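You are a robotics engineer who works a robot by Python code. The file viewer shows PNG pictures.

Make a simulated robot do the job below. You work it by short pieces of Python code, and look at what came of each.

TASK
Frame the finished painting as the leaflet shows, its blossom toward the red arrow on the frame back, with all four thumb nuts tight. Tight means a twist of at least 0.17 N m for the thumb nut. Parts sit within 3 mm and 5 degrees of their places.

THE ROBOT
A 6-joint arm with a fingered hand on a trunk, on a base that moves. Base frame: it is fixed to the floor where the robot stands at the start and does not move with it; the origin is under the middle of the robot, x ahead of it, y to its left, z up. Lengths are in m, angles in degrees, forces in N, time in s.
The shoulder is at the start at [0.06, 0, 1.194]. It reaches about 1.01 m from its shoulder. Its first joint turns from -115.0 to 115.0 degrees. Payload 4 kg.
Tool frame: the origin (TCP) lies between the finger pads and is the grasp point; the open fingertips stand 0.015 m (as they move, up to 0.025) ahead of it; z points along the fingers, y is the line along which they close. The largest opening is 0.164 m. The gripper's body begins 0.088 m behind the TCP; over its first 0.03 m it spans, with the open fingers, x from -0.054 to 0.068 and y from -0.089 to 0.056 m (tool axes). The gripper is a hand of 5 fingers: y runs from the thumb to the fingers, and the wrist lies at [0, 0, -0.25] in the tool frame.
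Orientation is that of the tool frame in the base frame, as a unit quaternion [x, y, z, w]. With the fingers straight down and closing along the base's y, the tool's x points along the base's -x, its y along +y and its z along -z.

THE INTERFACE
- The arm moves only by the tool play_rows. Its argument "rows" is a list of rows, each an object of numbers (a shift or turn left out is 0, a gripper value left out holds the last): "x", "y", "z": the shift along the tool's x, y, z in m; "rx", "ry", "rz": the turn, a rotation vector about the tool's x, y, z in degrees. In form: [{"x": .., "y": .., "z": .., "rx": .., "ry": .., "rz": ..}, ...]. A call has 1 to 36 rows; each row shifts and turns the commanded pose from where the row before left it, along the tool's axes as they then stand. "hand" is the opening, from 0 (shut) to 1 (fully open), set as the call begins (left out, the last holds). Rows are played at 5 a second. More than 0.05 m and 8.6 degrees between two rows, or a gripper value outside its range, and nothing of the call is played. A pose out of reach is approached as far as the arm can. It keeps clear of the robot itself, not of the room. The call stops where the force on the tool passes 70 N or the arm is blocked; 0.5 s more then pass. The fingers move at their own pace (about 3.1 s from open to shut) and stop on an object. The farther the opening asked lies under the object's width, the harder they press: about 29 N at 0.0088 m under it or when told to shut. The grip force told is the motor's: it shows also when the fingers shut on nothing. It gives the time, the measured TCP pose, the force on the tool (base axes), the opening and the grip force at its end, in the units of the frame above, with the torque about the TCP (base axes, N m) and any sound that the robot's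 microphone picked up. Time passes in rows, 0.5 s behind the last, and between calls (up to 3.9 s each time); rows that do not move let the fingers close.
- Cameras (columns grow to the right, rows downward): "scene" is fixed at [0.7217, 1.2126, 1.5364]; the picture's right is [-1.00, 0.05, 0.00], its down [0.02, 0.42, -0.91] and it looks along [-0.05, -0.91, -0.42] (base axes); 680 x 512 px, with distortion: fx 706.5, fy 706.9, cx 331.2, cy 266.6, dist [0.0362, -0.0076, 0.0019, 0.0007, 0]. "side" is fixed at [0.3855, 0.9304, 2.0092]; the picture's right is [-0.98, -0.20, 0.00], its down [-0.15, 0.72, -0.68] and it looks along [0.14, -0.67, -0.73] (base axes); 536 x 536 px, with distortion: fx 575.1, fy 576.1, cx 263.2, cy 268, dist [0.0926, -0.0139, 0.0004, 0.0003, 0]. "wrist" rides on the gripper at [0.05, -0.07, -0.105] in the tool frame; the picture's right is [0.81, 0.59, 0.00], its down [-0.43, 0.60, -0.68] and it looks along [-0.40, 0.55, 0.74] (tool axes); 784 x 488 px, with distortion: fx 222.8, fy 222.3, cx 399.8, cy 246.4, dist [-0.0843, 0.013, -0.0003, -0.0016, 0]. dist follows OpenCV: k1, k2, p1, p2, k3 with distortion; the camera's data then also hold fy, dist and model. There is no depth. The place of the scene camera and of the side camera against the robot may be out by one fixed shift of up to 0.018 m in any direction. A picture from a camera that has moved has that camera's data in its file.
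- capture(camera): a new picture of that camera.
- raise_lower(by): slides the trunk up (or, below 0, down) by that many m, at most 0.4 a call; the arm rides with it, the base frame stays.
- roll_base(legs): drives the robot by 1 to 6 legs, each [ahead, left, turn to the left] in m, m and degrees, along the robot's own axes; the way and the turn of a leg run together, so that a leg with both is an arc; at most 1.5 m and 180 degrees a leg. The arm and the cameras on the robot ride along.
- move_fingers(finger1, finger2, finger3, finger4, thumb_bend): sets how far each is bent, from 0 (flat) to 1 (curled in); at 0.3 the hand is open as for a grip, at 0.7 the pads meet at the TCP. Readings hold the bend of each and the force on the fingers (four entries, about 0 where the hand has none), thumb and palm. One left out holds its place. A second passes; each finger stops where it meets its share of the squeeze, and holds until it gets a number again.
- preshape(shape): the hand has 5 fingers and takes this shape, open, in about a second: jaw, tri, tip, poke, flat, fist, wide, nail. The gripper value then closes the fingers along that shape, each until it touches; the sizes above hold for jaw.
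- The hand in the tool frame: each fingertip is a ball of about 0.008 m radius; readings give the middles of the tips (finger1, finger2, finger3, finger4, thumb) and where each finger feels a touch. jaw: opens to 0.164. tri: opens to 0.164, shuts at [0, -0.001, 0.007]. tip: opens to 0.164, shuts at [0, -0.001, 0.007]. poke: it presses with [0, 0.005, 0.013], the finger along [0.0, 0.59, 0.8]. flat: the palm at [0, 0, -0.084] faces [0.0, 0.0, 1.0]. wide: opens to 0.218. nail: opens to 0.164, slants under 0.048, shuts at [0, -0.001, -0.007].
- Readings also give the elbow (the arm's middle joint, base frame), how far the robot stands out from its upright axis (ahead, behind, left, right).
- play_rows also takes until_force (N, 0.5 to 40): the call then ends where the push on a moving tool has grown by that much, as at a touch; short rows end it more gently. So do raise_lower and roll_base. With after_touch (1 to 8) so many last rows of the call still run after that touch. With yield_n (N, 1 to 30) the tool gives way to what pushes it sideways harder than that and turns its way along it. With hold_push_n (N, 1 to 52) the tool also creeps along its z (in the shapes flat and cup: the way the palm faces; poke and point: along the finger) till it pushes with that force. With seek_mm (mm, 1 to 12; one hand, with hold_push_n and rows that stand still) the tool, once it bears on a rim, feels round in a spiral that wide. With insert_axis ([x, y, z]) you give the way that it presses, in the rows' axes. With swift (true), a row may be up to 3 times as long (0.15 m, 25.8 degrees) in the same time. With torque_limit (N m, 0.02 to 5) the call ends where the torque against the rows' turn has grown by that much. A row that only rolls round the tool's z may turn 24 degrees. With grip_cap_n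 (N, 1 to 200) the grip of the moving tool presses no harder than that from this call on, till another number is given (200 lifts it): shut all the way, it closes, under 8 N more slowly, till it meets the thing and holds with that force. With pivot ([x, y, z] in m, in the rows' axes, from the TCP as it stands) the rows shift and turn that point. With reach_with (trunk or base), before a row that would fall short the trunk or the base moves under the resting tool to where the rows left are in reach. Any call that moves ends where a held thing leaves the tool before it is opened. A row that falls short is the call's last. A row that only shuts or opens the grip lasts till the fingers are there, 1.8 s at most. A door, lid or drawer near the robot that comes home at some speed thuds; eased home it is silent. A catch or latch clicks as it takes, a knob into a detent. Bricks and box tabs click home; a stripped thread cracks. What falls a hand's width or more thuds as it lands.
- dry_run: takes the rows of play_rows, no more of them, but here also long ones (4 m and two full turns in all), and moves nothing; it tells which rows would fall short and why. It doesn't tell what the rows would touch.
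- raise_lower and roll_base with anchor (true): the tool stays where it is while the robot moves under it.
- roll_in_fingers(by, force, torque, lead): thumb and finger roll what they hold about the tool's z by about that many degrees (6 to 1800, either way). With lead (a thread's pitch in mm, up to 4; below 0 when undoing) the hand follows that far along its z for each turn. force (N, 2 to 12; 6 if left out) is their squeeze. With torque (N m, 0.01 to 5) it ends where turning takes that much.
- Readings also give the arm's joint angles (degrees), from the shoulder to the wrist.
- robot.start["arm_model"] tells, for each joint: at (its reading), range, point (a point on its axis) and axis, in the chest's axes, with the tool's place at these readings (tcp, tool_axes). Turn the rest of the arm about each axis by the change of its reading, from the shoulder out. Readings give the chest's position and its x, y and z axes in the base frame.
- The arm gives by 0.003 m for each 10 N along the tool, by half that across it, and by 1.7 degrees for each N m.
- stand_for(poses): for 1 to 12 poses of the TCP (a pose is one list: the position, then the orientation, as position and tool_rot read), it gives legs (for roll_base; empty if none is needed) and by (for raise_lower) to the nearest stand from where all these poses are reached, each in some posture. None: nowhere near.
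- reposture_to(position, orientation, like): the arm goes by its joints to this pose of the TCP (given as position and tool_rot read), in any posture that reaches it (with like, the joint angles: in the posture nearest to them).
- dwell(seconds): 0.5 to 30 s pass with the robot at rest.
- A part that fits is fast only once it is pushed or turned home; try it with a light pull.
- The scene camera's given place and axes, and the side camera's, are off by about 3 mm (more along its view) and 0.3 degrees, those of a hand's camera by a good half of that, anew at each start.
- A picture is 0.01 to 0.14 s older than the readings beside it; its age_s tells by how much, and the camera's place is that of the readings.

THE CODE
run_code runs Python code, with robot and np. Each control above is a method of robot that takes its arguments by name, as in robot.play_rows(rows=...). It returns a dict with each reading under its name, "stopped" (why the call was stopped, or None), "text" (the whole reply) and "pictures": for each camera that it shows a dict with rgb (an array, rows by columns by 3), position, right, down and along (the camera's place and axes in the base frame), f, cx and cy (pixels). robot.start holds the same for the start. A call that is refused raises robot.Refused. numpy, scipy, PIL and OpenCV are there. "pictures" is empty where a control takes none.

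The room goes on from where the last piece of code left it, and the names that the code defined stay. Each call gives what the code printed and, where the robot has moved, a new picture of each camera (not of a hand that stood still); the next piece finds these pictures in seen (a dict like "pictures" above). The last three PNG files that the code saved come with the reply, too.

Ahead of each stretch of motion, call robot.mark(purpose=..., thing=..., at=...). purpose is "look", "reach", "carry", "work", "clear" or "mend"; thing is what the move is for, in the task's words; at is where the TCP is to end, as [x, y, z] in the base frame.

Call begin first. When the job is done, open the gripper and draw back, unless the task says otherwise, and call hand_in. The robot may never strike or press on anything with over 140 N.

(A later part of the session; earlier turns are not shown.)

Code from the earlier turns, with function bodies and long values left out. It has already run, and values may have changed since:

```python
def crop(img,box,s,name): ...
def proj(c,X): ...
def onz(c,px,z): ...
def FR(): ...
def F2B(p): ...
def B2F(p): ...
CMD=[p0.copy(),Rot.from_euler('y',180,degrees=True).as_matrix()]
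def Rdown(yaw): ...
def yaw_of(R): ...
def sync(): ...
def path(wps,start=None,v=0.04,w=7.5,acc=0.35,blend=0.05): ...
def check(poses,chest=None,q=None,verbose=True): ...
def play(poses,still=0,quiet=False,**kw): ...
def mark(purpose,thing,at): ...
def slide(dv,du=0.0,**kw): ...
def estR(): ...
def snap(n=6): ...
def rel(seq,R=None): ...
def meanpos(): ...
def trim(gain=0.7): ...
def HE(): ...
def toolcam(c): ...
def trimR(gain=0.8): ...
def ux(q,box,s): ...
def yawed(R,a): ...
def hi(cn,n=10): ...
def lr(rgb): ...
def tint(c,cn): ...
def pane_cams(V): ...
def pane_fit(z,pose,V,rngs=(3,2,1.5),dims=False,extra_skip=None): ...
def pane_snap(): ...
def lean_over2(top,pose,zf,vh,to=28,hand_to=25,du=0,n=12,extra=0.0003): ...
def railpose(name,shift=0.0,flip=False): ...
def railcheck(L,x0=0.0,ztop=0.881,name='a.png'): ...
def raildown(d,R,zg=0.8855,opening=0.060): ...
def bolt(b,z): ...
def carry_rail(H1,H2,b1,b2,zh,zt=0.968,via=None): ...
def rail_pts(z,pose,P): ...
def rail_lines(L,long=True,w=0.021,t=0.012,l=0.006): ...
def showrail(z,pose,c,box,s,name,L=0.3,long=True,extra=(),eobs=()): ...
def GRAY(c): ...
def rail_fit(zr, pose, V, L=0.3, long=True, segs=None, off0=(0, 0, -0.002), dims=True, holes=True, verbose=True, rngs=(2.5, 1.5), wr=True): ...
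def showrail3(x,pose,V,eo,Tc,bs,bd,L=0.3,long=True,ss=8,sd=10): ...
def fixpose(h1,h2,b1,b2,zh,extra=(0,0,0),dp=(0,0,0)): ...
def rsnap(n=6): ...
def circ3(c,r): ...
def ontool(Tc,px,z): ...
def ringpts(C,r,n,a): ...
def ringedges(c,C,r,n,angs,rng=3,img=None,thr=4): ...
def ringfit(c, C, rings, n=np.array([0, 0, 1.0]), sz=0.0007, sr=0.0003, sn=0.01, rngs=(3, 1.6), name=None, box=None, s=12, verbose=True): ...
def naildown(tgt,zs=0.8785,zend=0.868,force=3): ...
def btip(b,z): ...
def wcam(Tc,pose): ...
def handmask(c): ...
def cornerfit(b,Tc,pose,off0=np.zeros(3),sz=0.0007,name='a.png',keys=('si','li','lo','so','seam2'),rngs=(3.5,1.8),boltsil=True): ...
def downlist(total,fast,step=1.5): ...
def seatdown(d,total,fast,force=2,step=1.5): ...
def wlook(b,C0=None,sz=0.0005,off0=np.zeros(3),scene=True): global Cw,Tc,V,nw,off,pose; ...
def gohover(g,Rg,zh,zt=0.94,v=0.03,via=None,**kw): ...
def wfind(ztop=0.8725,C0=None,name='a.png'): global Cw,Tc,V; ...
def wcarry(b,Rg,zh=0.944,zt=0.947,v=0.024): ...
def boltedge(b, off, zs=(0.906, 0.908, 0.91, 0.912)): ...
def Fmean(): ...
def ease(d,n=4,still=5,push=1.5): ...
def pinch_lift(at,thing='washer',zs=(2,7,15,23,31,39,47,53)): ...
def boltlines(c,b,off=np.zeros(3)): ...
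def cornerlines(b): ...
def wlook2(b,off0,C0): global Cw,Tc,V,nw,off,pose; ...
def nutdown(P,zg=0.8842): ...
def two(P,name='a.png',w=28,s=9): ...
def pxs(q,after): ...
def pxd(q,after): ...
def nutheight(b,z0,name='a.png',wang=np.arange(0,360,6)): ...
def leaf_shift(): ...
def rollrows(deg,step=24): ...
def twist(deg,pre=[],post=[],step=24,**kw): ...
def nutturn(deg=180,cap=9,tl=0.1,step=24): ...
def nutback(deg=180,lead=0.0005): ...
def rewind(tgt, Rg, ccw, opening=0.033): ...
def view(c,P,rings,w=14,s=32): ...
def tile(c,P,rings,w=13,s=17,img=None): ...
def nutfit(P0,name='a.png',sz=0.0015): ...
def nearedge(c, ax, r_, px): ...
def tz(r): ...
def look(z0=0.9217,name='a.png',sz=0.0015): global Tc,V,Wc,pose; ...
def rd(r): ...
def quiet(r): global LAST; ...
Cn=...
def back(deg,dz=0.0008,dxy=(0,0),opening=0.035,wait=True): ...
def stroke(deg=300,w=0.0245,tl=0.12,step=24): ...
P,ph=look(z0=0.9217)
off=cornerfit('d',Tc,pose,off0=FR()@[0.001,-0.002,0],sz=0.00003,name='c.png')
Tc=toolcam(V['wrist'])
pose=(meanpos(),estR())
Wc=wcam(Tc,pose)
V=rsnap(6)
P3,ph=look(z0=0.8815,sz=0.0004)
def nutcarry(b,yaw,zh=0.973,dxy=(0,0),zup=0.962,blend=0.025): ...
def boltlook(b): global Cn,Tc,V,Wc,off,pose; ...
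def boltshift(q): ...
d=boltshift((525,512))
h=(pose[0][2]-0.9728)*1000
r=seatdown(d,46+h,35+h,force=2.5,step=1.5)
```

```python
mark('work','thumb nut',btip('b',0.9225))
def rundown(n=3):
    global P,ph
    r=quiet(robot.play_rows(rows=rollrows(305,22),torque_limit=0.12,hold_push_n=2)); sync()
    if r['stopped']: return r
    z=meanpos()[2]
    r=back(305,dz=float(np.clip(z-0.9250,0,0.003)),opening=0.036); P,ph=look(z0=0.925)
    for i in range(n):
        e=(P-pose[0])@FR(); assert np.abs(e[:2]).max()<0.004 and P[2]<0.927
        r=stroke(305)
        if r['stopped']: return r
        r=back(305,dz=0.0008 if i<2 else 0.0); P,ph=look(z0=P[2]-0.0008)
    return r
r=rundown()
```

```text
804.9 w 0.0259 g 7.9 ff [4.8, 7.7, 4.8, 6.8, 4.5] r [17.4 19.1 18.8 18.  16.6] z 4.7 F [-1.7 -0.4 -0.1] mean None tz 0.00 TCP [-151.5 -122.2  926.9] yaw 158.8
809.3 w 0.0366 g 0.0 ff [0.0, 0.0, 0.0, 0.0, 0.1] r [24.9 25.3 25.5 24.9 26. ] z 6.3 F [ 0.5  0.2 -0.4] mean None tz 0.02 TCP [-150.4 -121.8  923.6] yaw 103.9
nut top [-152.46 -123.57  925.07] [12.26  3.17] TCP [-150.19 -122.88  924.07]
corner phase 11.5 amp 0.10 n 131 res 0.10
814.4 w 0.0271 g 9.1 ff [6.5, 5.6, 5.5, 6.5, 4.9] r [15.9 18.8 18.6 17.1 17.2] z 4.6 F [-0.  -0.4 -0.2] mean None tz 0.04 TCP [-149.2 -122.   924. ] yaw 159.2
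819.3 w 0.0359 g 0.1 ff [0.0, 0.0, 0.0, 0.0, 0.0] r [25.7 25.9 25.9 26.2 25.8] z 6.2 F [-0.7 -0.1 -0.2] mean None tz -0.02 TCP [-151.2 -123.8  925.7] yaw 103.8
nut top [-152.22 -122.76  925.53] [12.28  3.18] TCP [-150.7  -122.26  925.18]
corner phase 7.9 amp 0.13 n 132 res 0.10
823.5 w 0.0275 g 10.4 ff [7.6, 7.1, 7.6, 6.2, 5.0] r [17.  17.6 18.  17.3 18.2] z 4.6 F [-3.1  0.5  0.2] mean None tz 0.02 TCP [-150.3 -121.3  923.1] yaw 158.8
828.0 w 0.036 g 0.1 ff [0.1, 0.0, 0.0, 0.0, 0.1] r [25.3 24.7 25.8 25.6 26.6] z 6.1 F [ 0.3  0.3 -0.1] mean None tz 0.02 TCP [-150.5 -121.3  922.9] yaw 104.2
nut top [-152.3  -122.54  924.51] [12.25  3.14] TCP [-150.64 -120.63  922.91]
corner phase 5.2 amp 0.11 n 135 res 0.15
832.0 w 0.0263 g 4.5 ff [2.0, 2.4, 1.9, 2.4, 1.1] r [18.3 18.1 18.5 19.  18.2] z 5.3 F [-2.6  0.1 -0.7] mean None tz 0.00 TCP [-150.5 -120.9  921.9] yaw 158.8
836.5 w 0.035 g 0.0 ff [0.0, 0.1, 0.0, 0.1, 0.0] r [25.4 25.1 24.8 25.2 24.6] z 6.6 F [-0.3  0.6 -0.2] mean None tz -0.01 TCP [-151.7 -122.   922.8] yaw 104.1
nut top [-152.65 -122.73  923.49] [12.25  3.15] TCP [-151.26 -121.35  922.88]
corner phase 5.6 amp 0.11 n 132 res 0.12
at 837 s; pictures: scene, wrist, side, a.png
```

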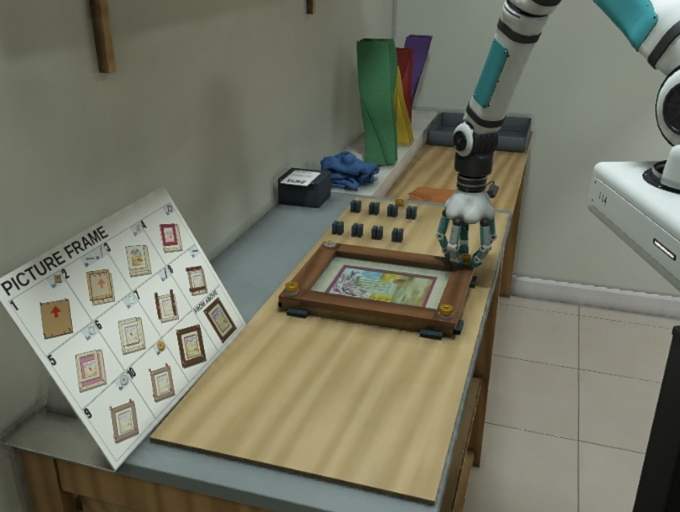

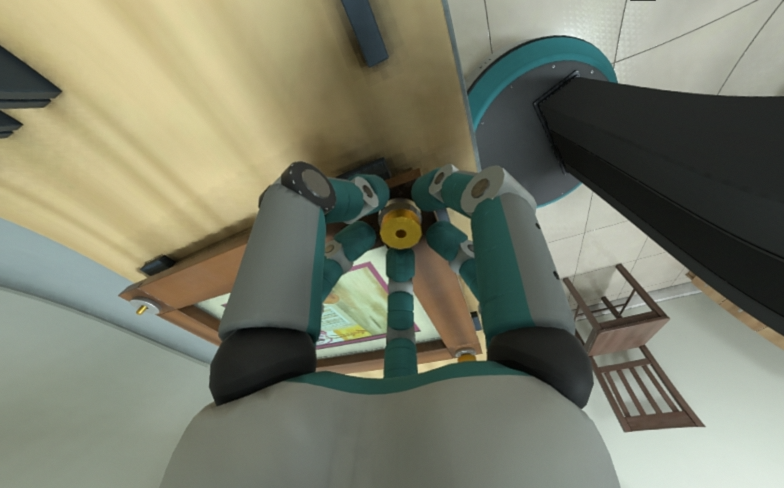

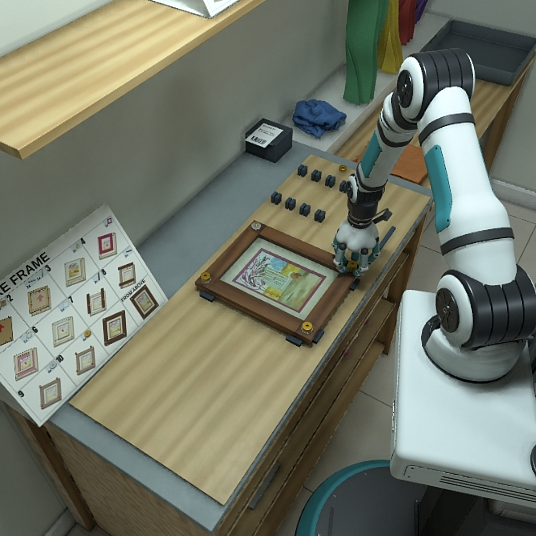

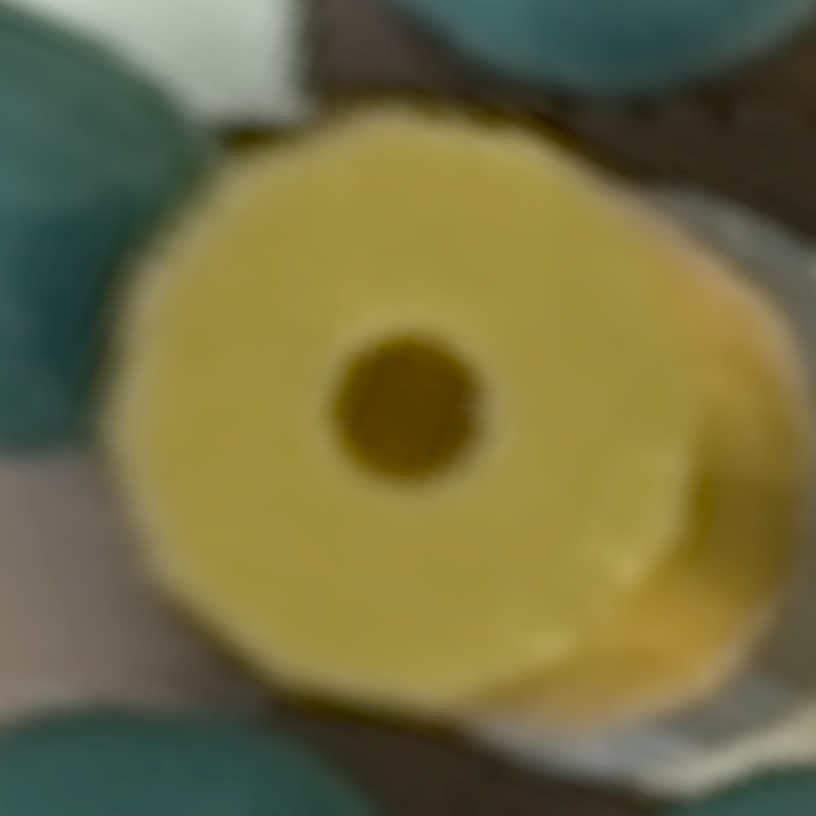

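```python
r=quiet(robot.play_rows(rows=[{}]+rollrows(310,12),hand=0.0222/0.164,torque_limit=0.10)); sync(); print(r.get('touch'),r["joints allow a turn about the tool's z of"])
r=quiet(robot.dwell(seconds=0.5))
```

```text
843.6 w 0.0258 g 15.2 ff [11.6, 9.2, 13.6, 12.5, 9.0] r [16.8 17.4 17.4 18.1 18.4] z 5.0 F [-3.1 -0.9  0.4] mean None tz 0.18 TCP [-150.4 -122.7  921.5] yaw 159.2
   STOP stopped in row 28: the torque grew by the amount asked; the commanded pose is now the measured one
[[0.0102, -0.0044, 0.0045], [0.0084, 0.0086, 0.0056], [-0.0068, 0.0099, 0.0053], [-0.0118, -0.003, 0.0051], [-0.0017, -0.0114, 0.0053]] [10.0, -320.0]
844.1 w 0.0258 g 13.2 ff [10.2, 9.0, 12.9, 12.2, 9.8] r [15.9 17.2 17.  17.6 18.4] z 5.0 F [-2.6 -2.3  0.1] mean [-2.6 -1.3  0.3] tz 0.13 TCP [-150.4 -122.7  921.6] yaw 159.3
at 844 s; pictures: scene, wrist, side
```

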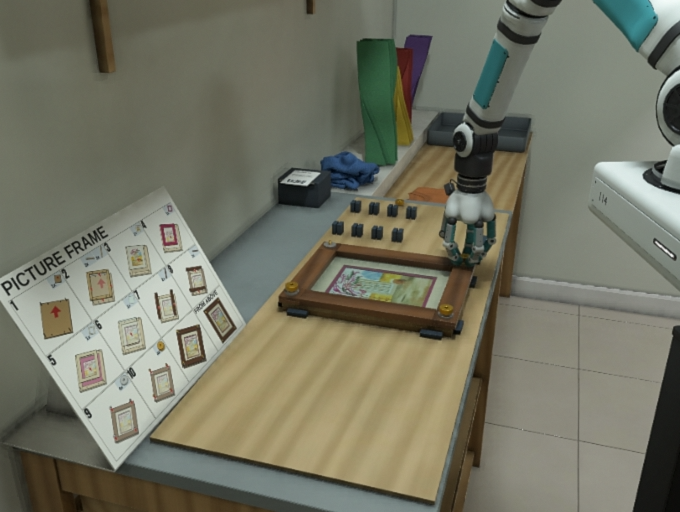

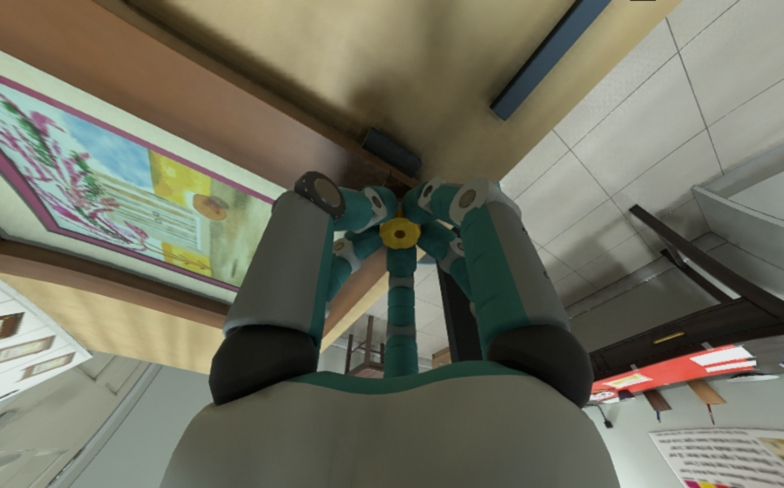

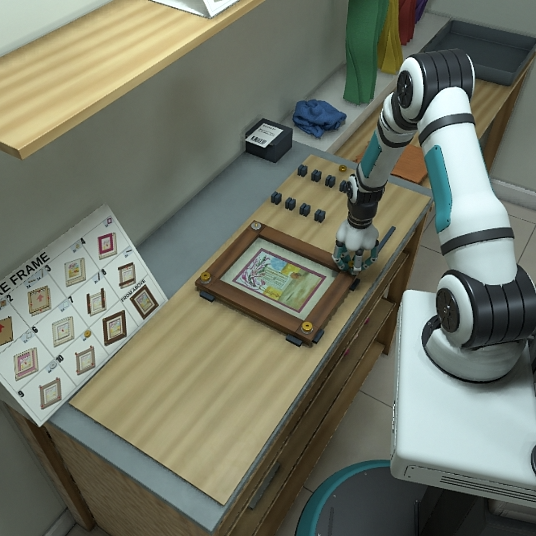

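```python
r=back(80,dz=-0.0003,dxy=(-0.0006,-0.0002)); P,ph=look(z0=0.9220)
r=quiet(robot.play_rows(rows=[{},{}],hand=0.0205/0.164)); t0=tz(r)
r=quiet(robot.play_rows(rows=rollrows(70,3),torque_limit=0.22)); sync(); print(r.get('touch'))
r=quiet(robot.dwell(seconds=0.5))
```

```text
846.8 w 0.0344 g 0.2 ff [0.0, 0.1, 0.0, 0.1, 0.0] r [25.2 26.1 25.5 24.5 24.4] z 6.8 F [-0.3 -0.7  0.8] mean None tz 0.07 TCP [-151.7 -122.   923.5] yaw -120.6
nut top [-149.71 -122.05  922.33] [12.25  3.25] TCP [-152.25 -122.07  922.65]
corner phase 9.8 amp 0.10 n 126 res 0.12
848.2 w 0.025 g 10.8 ff [8.0, 7.7, 7.9, 7.1, 8.4] r [17.5 16.9 17.4 16.7 18. ] z 5.1 F [ 0.5 -0.5  0. ] mean [ 0.5  0.4 -0. ] tz -0.04 TCP [-151.8 -122.2  921.7] yaw -120.8
851.0 w 0.025 g 13.5 ff [9.4, 9.3, 8.0, 12.1, 11.8] r [17.6 16.7 15.4 16.7 18. ] z 5.3 F [0.3 0.9 0.2] mean None tz 0.17 TCP [-153.4 -122.6  921.5] yaw -138.5
   STOP stopped in row 8: the torque grew by the amount asked; the commanded pose is now the measured one
[[0.0111, -0.0043, 0.0049], [0.0069, 0.0091, 0.0052], [-0.0047, 0.0083, 0.0047], [-0.0112, -0.0049, 0.0048], [-0.0005, -0.0131, 0.0047]]
851.5 w 0.0239 g 11.5 ff [10.5, 10.0, 8.3, 12.9, 13.2] r [19.1 15.9 15.4 16.7 18.1] z 5.4 F [ 0.3  1.  -0.3] mean [ 0.   0.6 -0.4] tz 0.17 TCP [-153.3 -122.6  921.6] yaw -138.5
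at 852 s; pictures: scene, wrist, side, a.png
```

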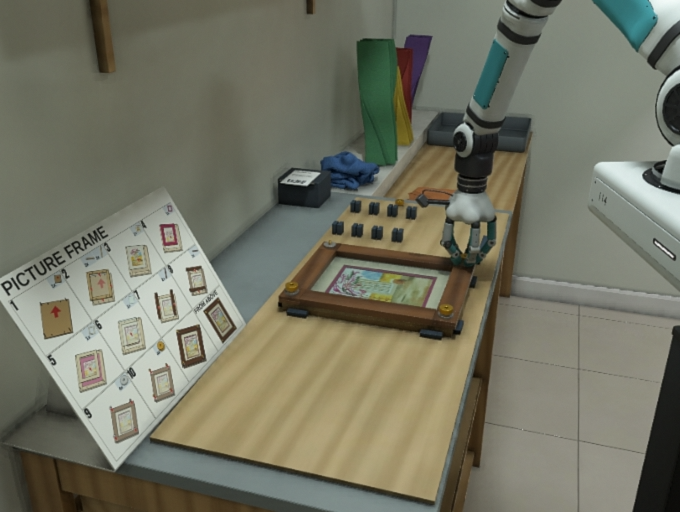

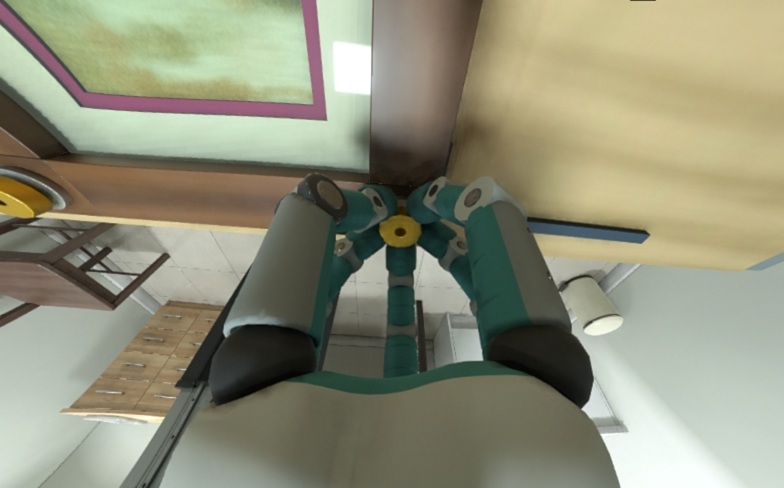

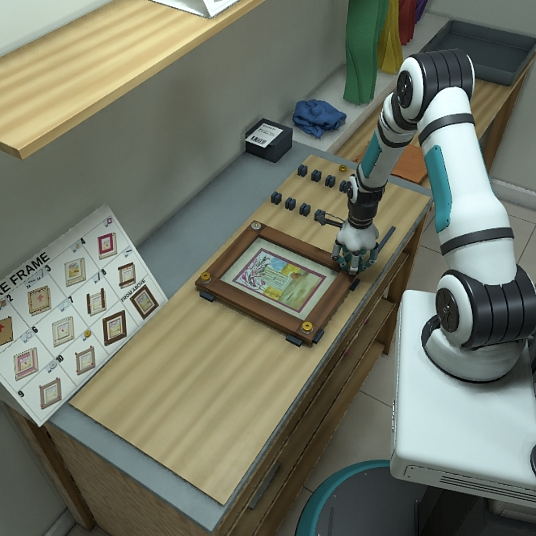

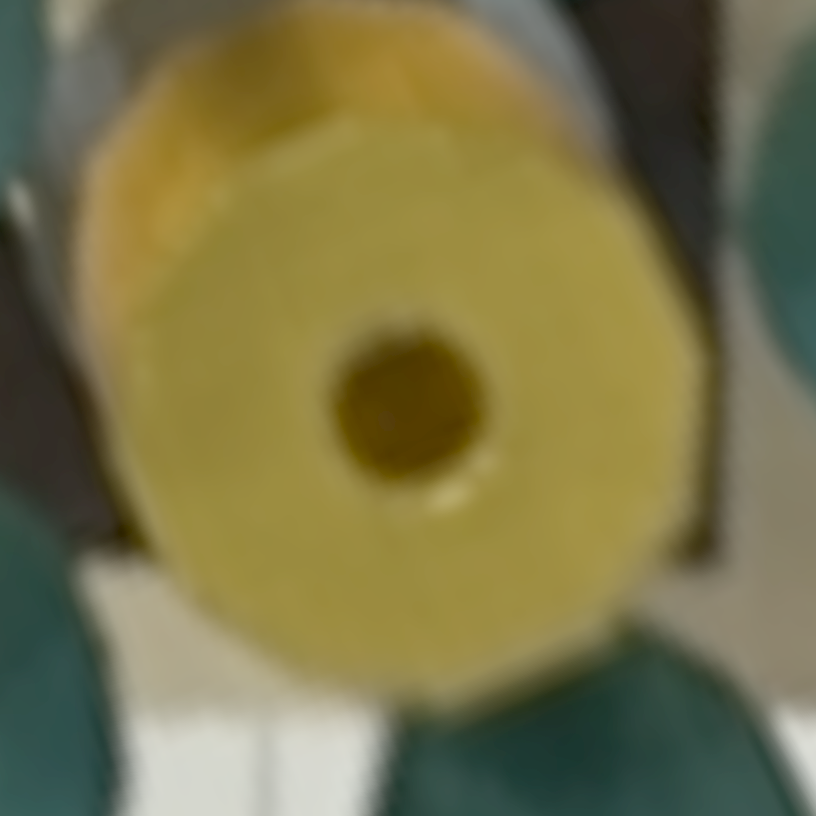

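```python
r=quiet(robot.play_rows(rows=rollrows(36,2.5),torque_limit=0.085)); sync(); print(r.get('touch'))
r=quiet(robot.dwell(seconds=0.5))
```

```text
855.4 w 0.025 g 14.4 ff [12.0, 10.8, 8.7, 14.7, 14.6] r [18.3 15.9 15.4 16.7 17.7] z 5.1 F [-2.4 -0.6  0.7] mean None tz 0.27 TCP [-153.5 -122.4  921.5] yaw -157.0
   STOP stopped in row 9: the torque grew by the amount asked; the commanded pose is now the measured one
[[0.0121, -0.0047, 0.0047], [0.0067, 0.0091, 0.0046], [-0.0047, 0.0089, 0.0052], [-0.0113, -0.0052, 0.0053], [0.0001, -0.0132, 0.0052]]
855.9 w 0.0249 g 14.2 ff [12.3, 10.8, 8.8, 15.5, 15.2] r [18.3 15.9 15.4 16.7 17.7] z 5.1 F [-2.  -0.7  0.7] mean [-1.6 -0.6  0. ] tz 0.29 TCP [-153.6 -122.5  921.5] yaw -157.0
at 856 s; pictures: scene, wrist, side
```

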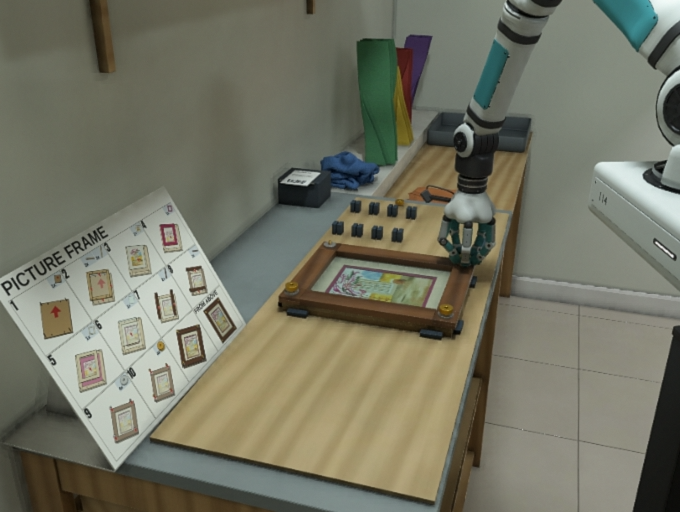

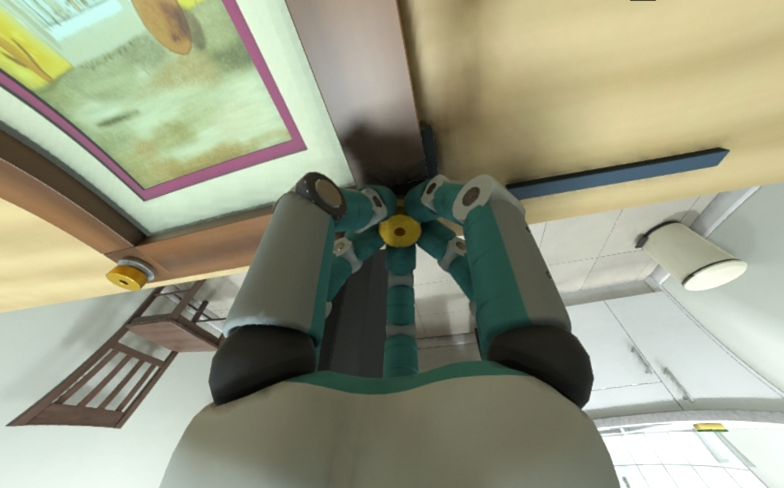

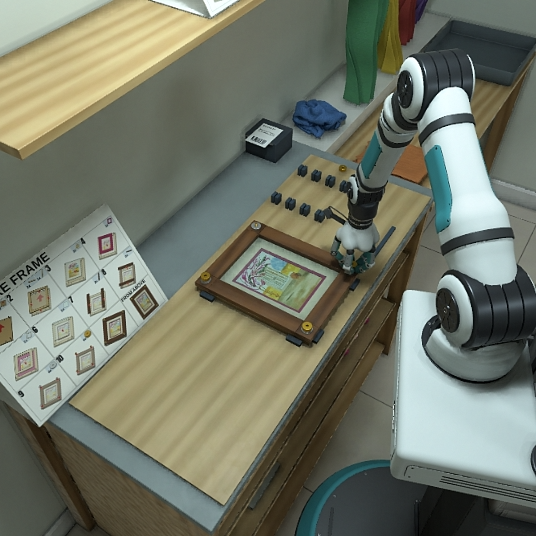

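```python
mark('clear','thumb nut',btip('b',0.965))
r=quiet(robot.play_rows(rows=[{}],hand=0.038/0.164)); sync()
P,ph=look(z0=0.9220)
CMD[0]=meanpos(); CMD[1]=estR()
r=play(rel([(0,0,3),(0,0,11),(0,0,22),(0,0,34),(0,0,42),(0,0,45)]))
g=F2B([0.0780,-0.5266,0.8845]); mark('reach','thumb nut',g)
r=slide(-0.34); CMD[1]=estR(); CMD[0]=meanpos()
for nm,p in (('N4',g),('a hi',btip('a',0.973)),('a',btip('a',0.922))):
    print(nm,[np.round(check([(p,Rdown(y))],verbose=False)[0][0]) for y in (-90,-20)])
```

```text
857.3 w 0.0385 g 0.1 ff [0.0, 0.0, 0.0, 0.0, 0.0] r [25.9 27.3 26.  26.2 27. ] z 6.0 F [0.2 0.6 0.4] mean [-1.   0.   0.4] tz -0.02 TCP [-153.  -122.3  921.5] yaw -157.6
nut top [-150.23 -123.8   922.64] [12.28  3.18] TCP [-152.98 -122.66  921.58]
corner phase 17.4 amp 0.13 n 120 res 0.13
t 858.8 stop None | F-frame [-152.4 -121.7  966.7] yaw -157.61 z [-0.0055  0.0024 -1.    ] | err [0.5 1.  0.1] [-0.04 -0.08 -0.06] 
   f [ 0.6 -1.2  0.3] tq [ 0.016 -0.015  0.03 ] w 0.0388 g 0.1 ff [0.0, 0.0, 0.0, 0.0, 0.1, 0.0] q [66.7, 43.6, 0.0, 109.9, -0.3, 26.7, 111.8]
   > joints allow a turn about the tool's z of: [60.0, -280.0]
t 861.8 stop None | F-frame [-155.8 -460.1  967.1] yaw -157.94 z [-0.0073  0.0032 -1.    ] | err [-2.8  2.5  0.5] [ 0.    0.02 -0.38] 
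   f [-0.3 -0.7  0.3] tq [ 0.002  0.022 -0.01 ] w 0.0388 g 0.0 ff [0.0, 0.0, 0.0, 0.0, 0.1, 0.0] q [66.7, 43.7, 0.0, 109.8, -0.3, 26.8, 111.9]
base [-0.0097, -0.0088, -0.7] chest F [-0.5481 -0.1309  1.3334] [[1.0, -0.0068, -0.0005], [0.0068, 1.0, 0.0013], [0.0005, -0.0013, 1.0]]
N4 [array([57., 83.,  0., 43., -0., 54., 54.]), array([ 57.,  83.,   0.,  43.,  -0.,  54., -16.])]
a hi [array([21., 60.,  0., 74., -0., 46., 89.]), array([21., 60.,  0., 74., -0., 46., 19.])]
a [array([21., 66.,  0., 71., -0., 43., 89.]), array([21., 66.,  0., 71., -0., 43., 19.])]
at 862 s; pictures: scene, wrist, side, a.png
```

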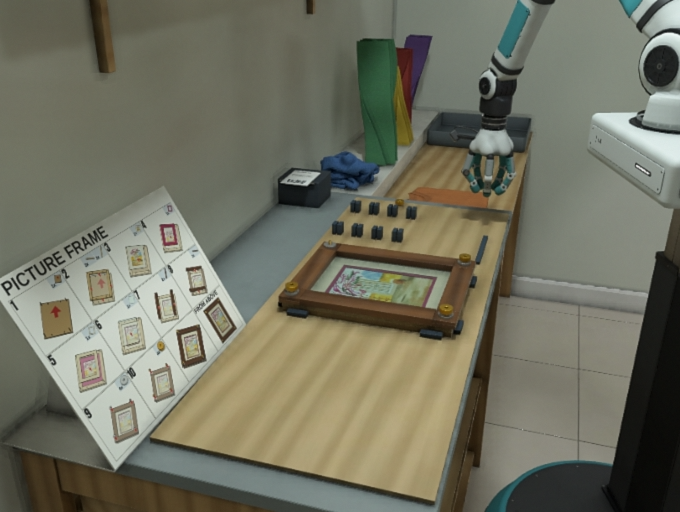

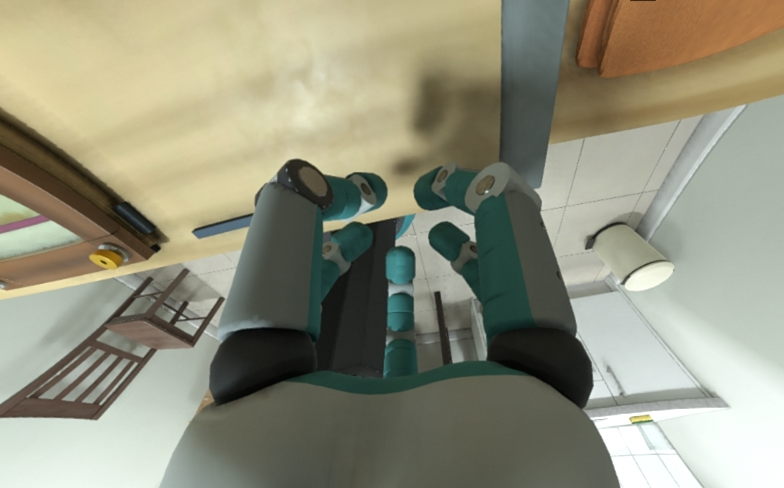

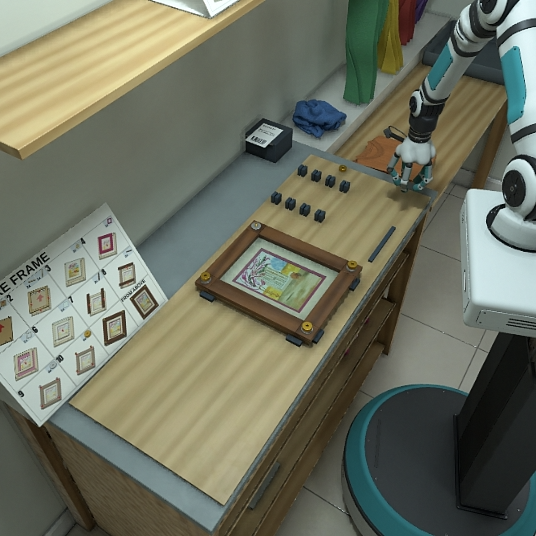

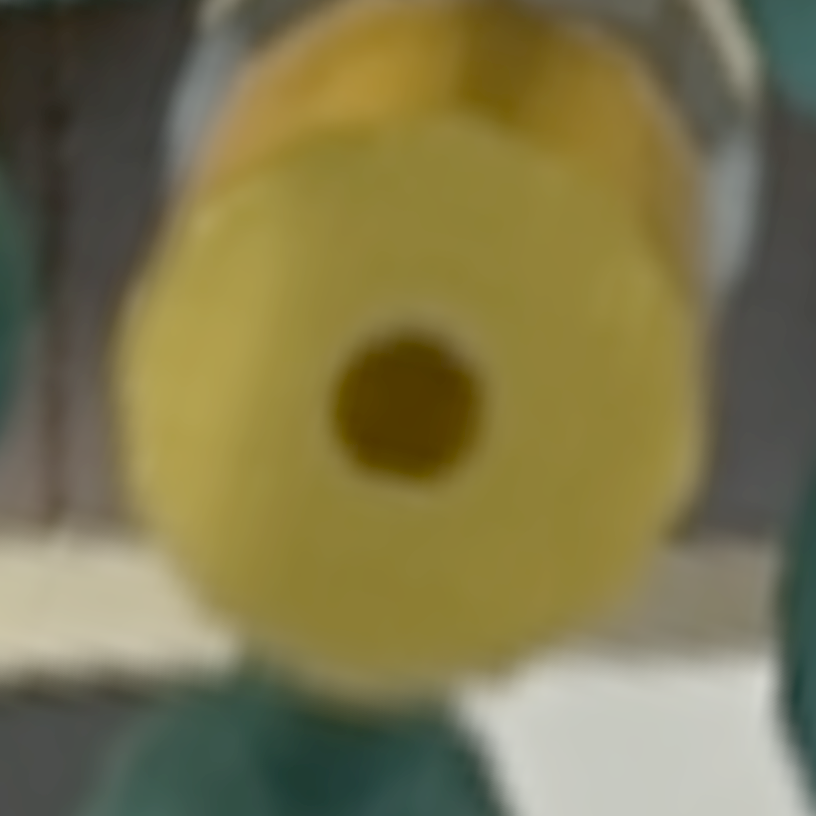

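```python
top=g.copy(); top[2]=0.950; hov=g.copy(); hov[2]=0.908
ps=path([(top,Rdown(-54)),(hov,Rdown(-54))],v=0.022,w=8,acc=0.28,blend=0.018); Q,E=check(ps); assert E.max()<0.05
r=play(ps,still=1); trim(); trimR(); rd(r)
P4,ph=look(z0=0.8815,sz=0.0004)
crop((255*(Wc['rgb']/255.)**0.7).astype(np.uint8),(200,0,600,300),3,'b.png')
```

```text
ik: maxerr 0.000 min [57. 44.  0. 46. -0. 27. 18.] max [ 66.  79.   0. 109.  -0.  55. 110.] step [1. 3. 0. 6. 0. 3. 7.] n 18
t 865.9 stop None | F-frame [  78.3 -525.7  907.1] yaw -53.95 z [-0.0018 -0.001  -1.    ] | err [ 0.3  0.9 -0.9] [-0.05  0.1   0.05] 
   f [ 0.2 -0.2 -0.1] tq [0.009 0.004 0.03 ] w 0.0388 g 0.1 ff [0.1, 0.0, 0.0, 0.0, 0.0, 0.1] q [56.5, 79.1, 0.0, 46.5, -0.1, 54.4, 17.9]
   > joints allow a turn about the tool's z of: [150.0, -190.0]
865.9 w 0.0388 g 0.1 ff [0.1, 0.0, 0.0, 0.0, 0.0] r [25.9 27.3 26.  27.2 27. ] z 6.3 F [ 0.2 -0.2 -0.1] mean None tz 0.03 TCP [  78.3 -525.7  907.1] yaw -53.9
nut top [  78.78 -525.64  881.57] [12.3   3.23] TCP [  78.5  -525.71  907.07]
corner phase 8.1 amp 0.10 n 148 res 0.18
at 866 s; pictures: scene, wrist, side, a.png, b.png
```

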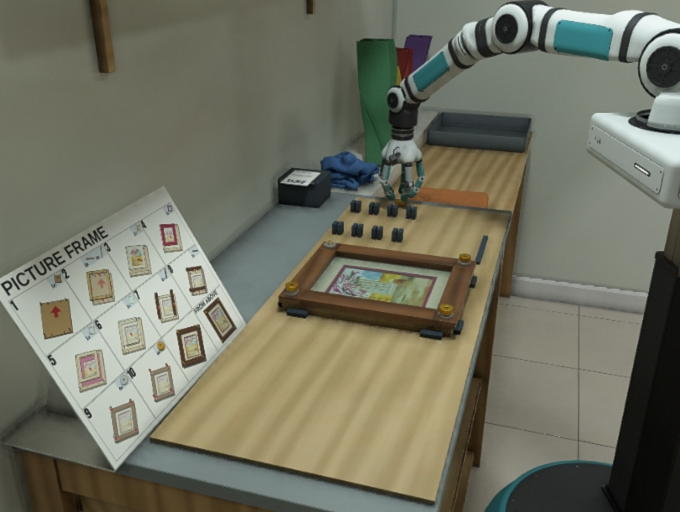

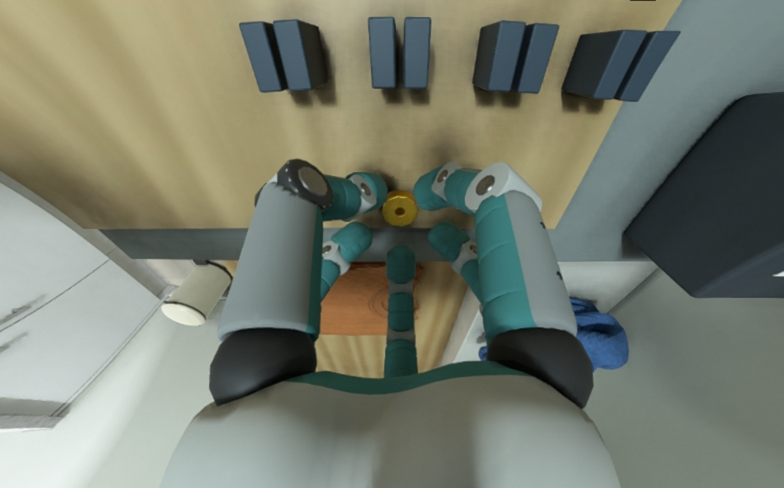

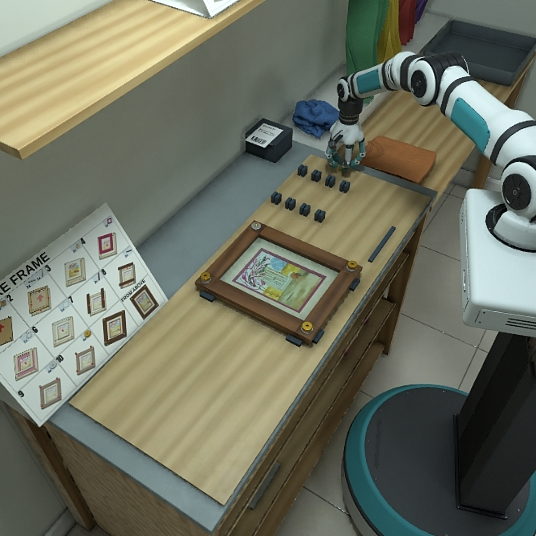

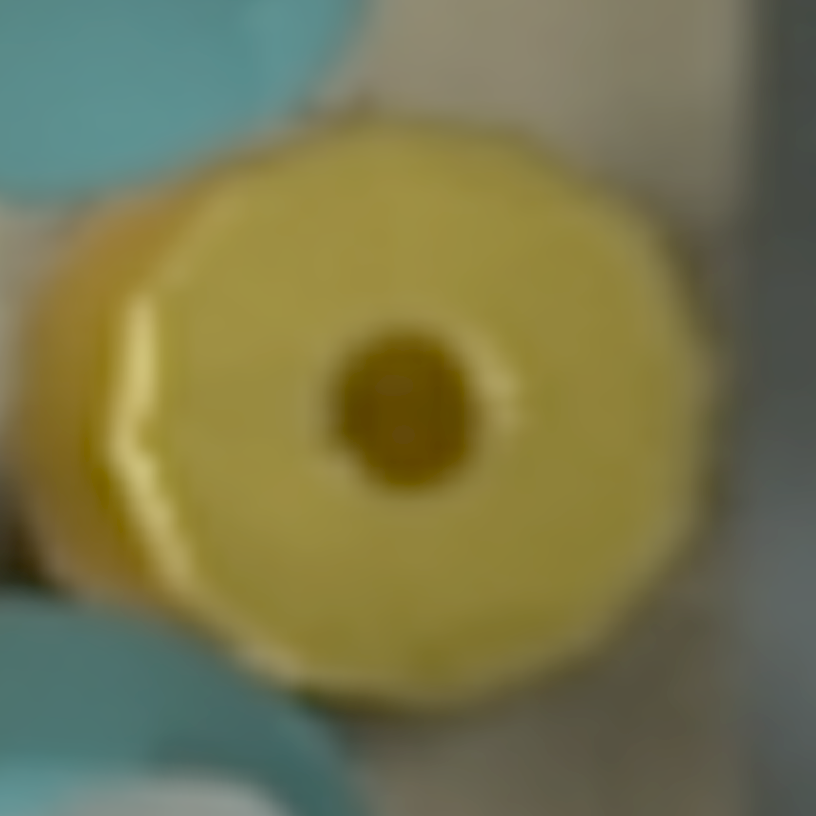

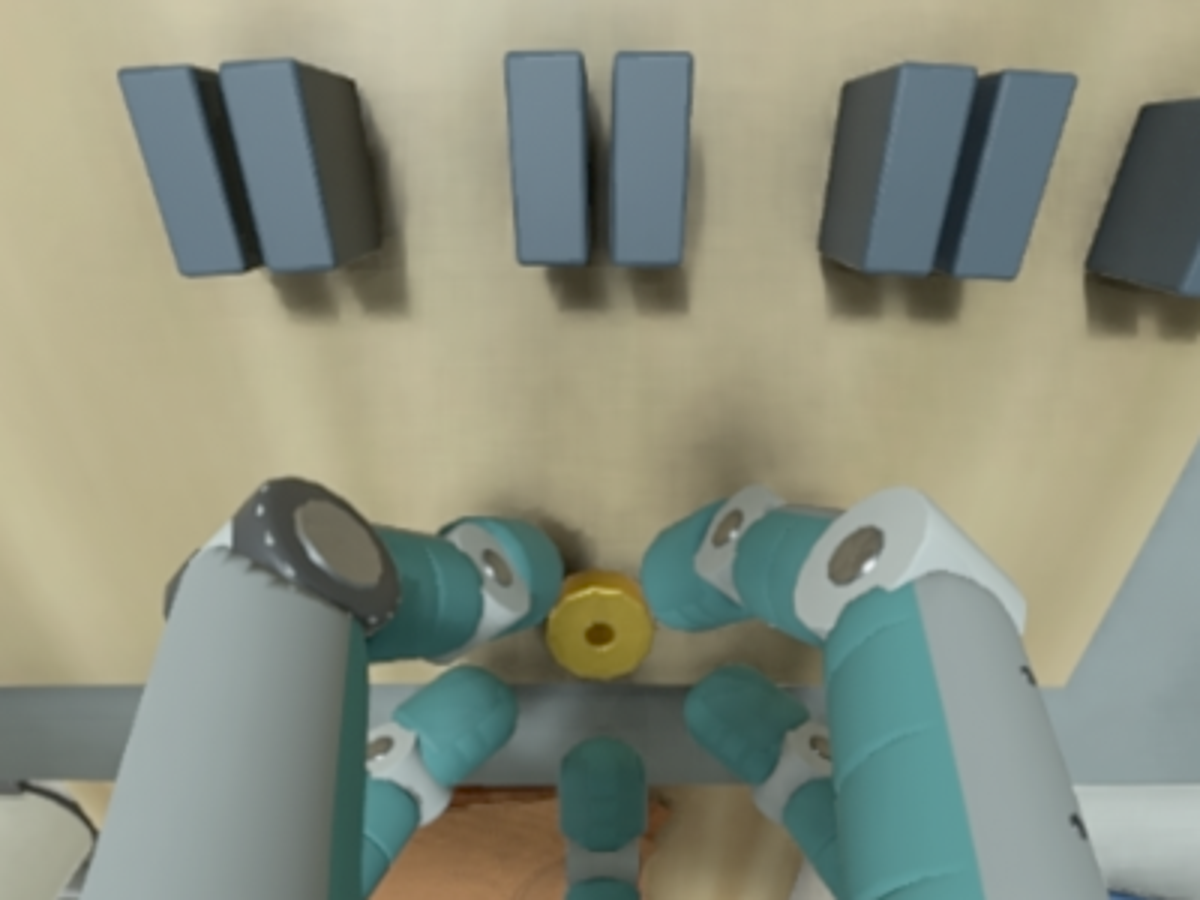

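```python
r=nutdown(P4-pose[1]@np.array([0.0007,0,0]),zg=0.8838); rd(r)
assert meanpos()[2]<0.8862
r=quiet(robot.play_rows(rows=[{},{}],hand=0.0232/0.164))
assert min(r['finger forces'][:5])>2
mark('carry','thumb nut',btip('a',0.928))
CMD[0]=meanpos(); CMD[1]=estR()
r=nutcarry('a',152,dxy=(0.000,-0.002)); rd(r)
boltlook('a')
```

```text
t 867.8 stop None | F-frame [  79.1 -525.8  885. ] yaw -53.95 z [-0.0008 -0.0027 -1.    ] | err [1.  0.5 0.9] [-0.14 -0.06  0.02] 
   f [0.2 0.5 0.6] tq [ 0.007 -0.019 -0.05 ] w 0.0388 g 0.1 ff [0.0, 0.6, 0.0, 0.2, 0.0, 0.0] q [56.5, 82.4, 0.0, 43.4, -0.1, 54.0, 17.9]
   > touch: [-, [0.0166, 0.0196, 0.0156], -, -, -]
   > joints allow a turn about the tool's z of: [150.0, -190.0]
TCP [  79.4 -526.1  885.3]
867.8 w 0.0388 g 0.1 ff [0.0, 0.6, 0.0, 0.2, 0.0] r [25.9 27.3 26.  27.2 27. ] z 6.3 F [0.2 0.5 0.6] mean None tz -0.05 TCP [  79.1 -525.8  885. ] yaw -53.9
869.3 w 0.0257 g 10.4 ff [8.1, 9.4, 8.0, 9.5, 7.1] r [16.4 17.8 17.4 17.2 17.1] z 4.6 F [0.  0.2 1. ] mean [ 0.  -0.   0.5] tz -0.02 TCP [  78.9 -525.8  884.6] yaw -53.9
ik: maxerr 0.000 min [  21.   59.    0.   44.   -0.   44. -153.] max [57. 82.  0. 77. -0. 55. 18.] step [1. 3. 0. 3. 0. 1. 7.] n 33
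t 877.3 stop None | F-frame [ 147.9 -121.8  972.7] yaw 151.88 z [ 0.003   0.0026 -1.    ] | err [-1.7  0.6 -0.3] [ 0.15 -0.17 -0.12] 
   f [ 0.4  0.8 -1.2] tq [-0.007  0.019 -0.02 ] w 0.0254 g 7.0 ff [3.6, 7.6, 5.1, 7.4, 3.2, 0.0] q [21.8, 59.0, 0.0, 75.8, 0.3, 44.9, -153.4]
   > touch: [[0.011, -0.0042, 0.0041], [0.0061, 0.0109, 0.0051], [-0.0068, 0.0096, 0.0048], [-0.0117, -0.0029, 0.0056], [0.0015, -0.011, 0.0043]]
   > joints allow a turn about the tool's z of: [320.0, -20.0]
877.3 w 0.0254 g 7.0 ff [3.6, 7.6, 5.1, 7.4, 3.2] r [17.1 17.  17.9 17.5 17.7] z 5.6 F [ 0.4  0.8 -1.2] mean None tz -0.02 TCP [ 147.9 -121.8  972.7] yaw 151.9
centre [0.7  0.21 2.99] tilt [ 0. -0.] radii [3.33] med res px 0.1 n [24]
[400.2036 231.7349]
frame offset F [-0.2  -0.59  0.  ] {'si': (5, np.float64(-0.47)), 'lo': (10, np.float64(0.14)), 'so': (10, np.float64(-0.14))}
at 877 s; pictures: scene, wrist, side, a.png, b.png
```

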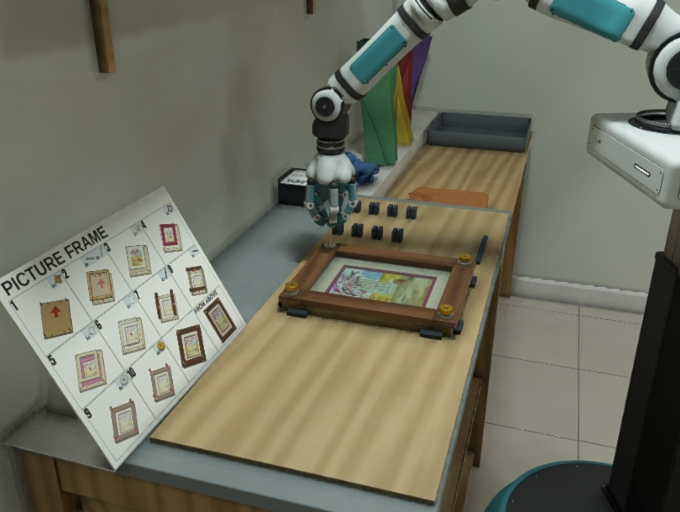

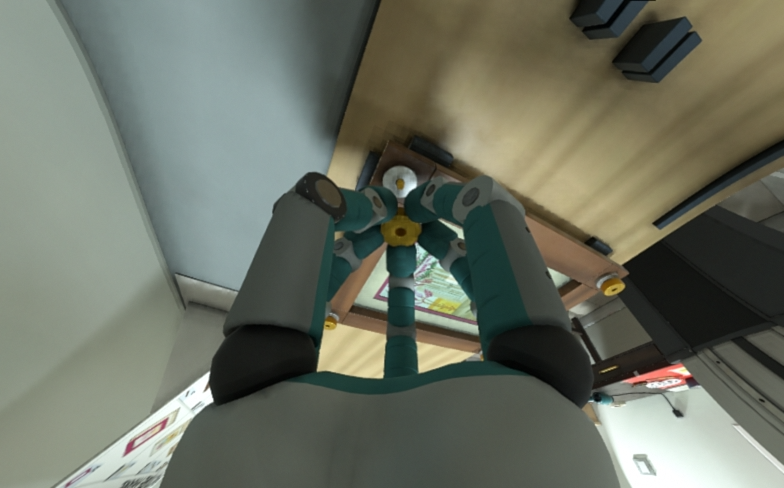

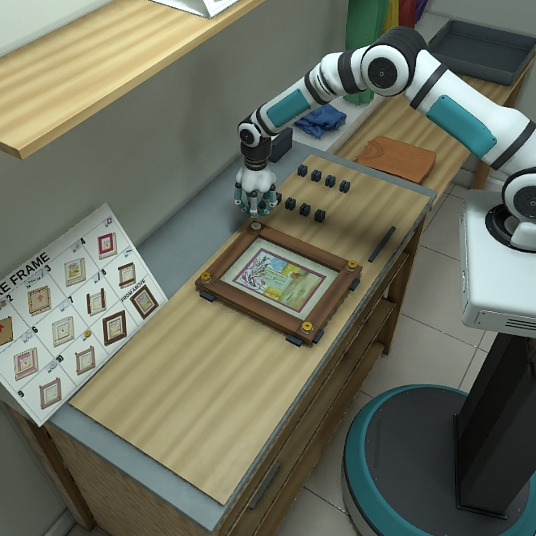

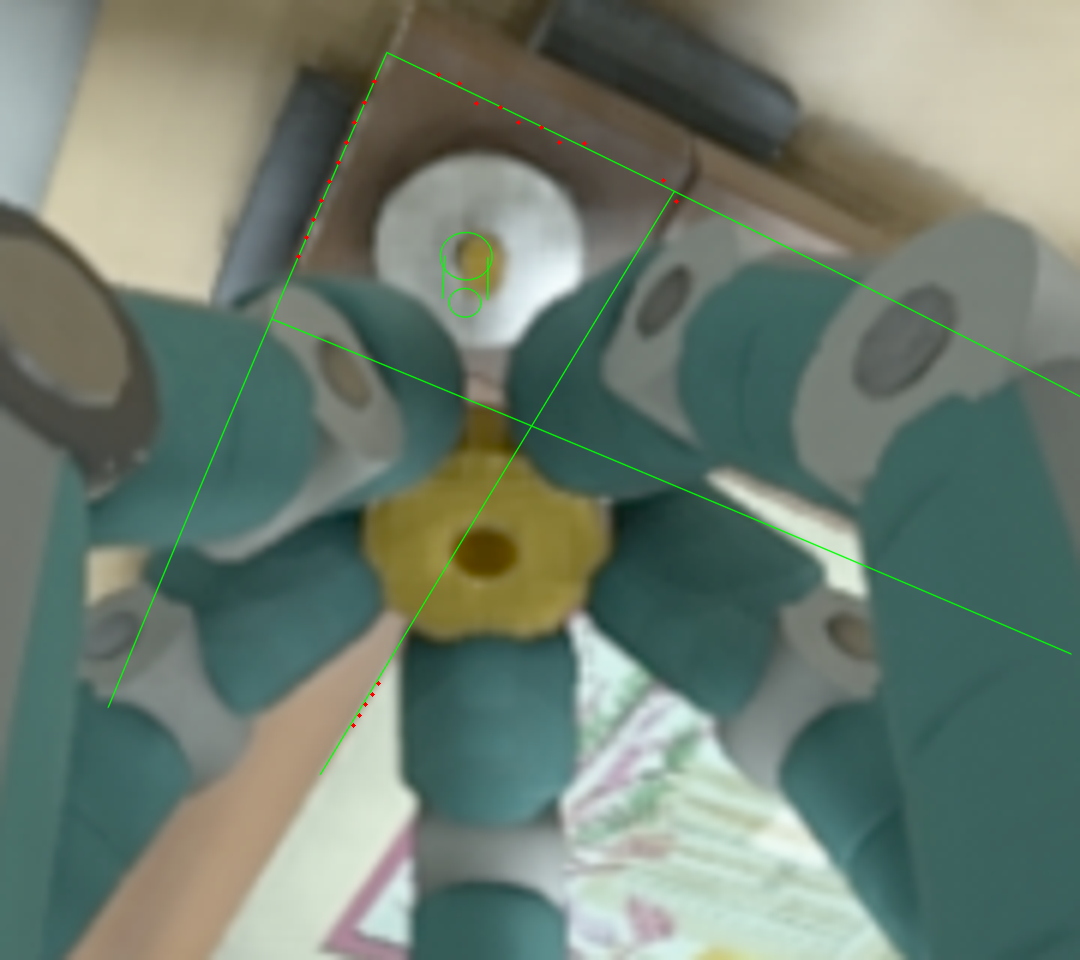

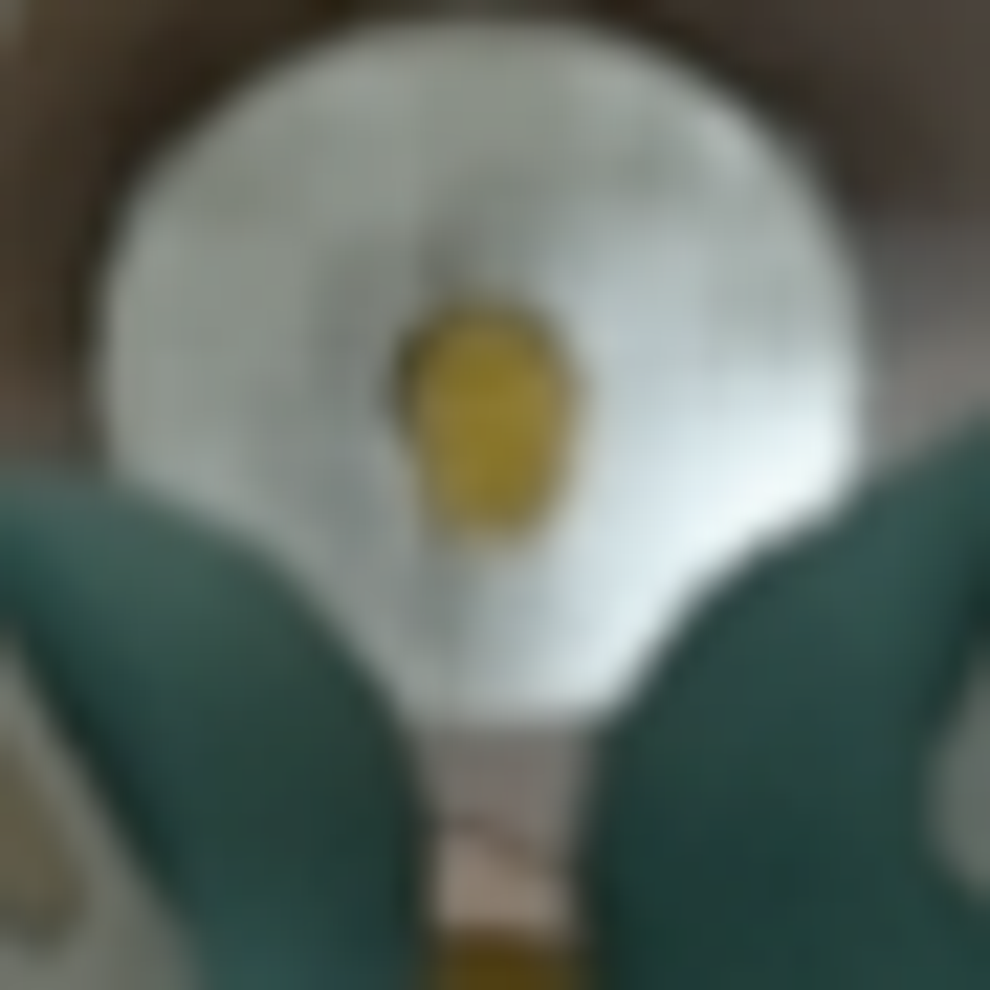

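```python
d=boltshift((492,488)); assert np.abs(d).max()<4
h=(pose[0][2]-0.9728)*1000
r=seatdown(d,46+h,35+h,force=2.5,step=1.5); rd(r)
```

```text
tip [399.8864 186.7045] [ 148.65 -124.65  916.8 ]
washer [ 148.86 -124.02  908.  ] [0.0139]
nut bottom [ 147.27 -122.58  957.63] TCP [ 147.81 -122.27  972.83]
shift [ 1.37 -2.06]
t 881.1 stop stopped in row 16: the force on the tool changed by as much as was asked; the commanded pose now lies on the row's line, as far along as the tool got | F-frame [ 150.1 -124.6  930.3] yaw 151.88 z [ 0.003   0.0026 -1.    ] | err [ 0.4 -0.2  4.4] [ 0.02 -0.03  0.02] 
   f [ 0.1 -0.5  2.5] tq [0.009 0.004 0.03 ] w 0.0236 g 7.3 ff [3.1, 4.2, 2.0, 4.9, 2.7, 0.1] q [22.0, 64.3, 0.0, 72.5, 0.3, 42.8, -153.7]
   > touch: [[0.012, -0.0039, 0.0038], [0.0066, 0.0101, 0.0046], [-0.0066, 0.0095, 0.0036], [-0.0126, -0.0044, 0.0052], [-0.0004, -0.0117, 0.0052]]
   > joints allow a turn about the tool's z of: [320.0, -20.0]
   > stopped in row 16: the force on the tool changed by as much as was asked; the commanded pose now lies on the row's line, as far along as the tool got
TCP [ 150.6 -124.8  931.1]
881.1 w 0.0236 g 7.3 ff [3.1, 4.2, 2.0, 4.9, 2.7] r [15.7 15.1 15.  16.1 16.1] z 4.7 F [ 0.1 -0.5  2.5] mean None tz 0.03 TCP [ 150.1 -124.6  930.3] yaw 151.9
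at 881 s; pictures: scene, wrist, side
```

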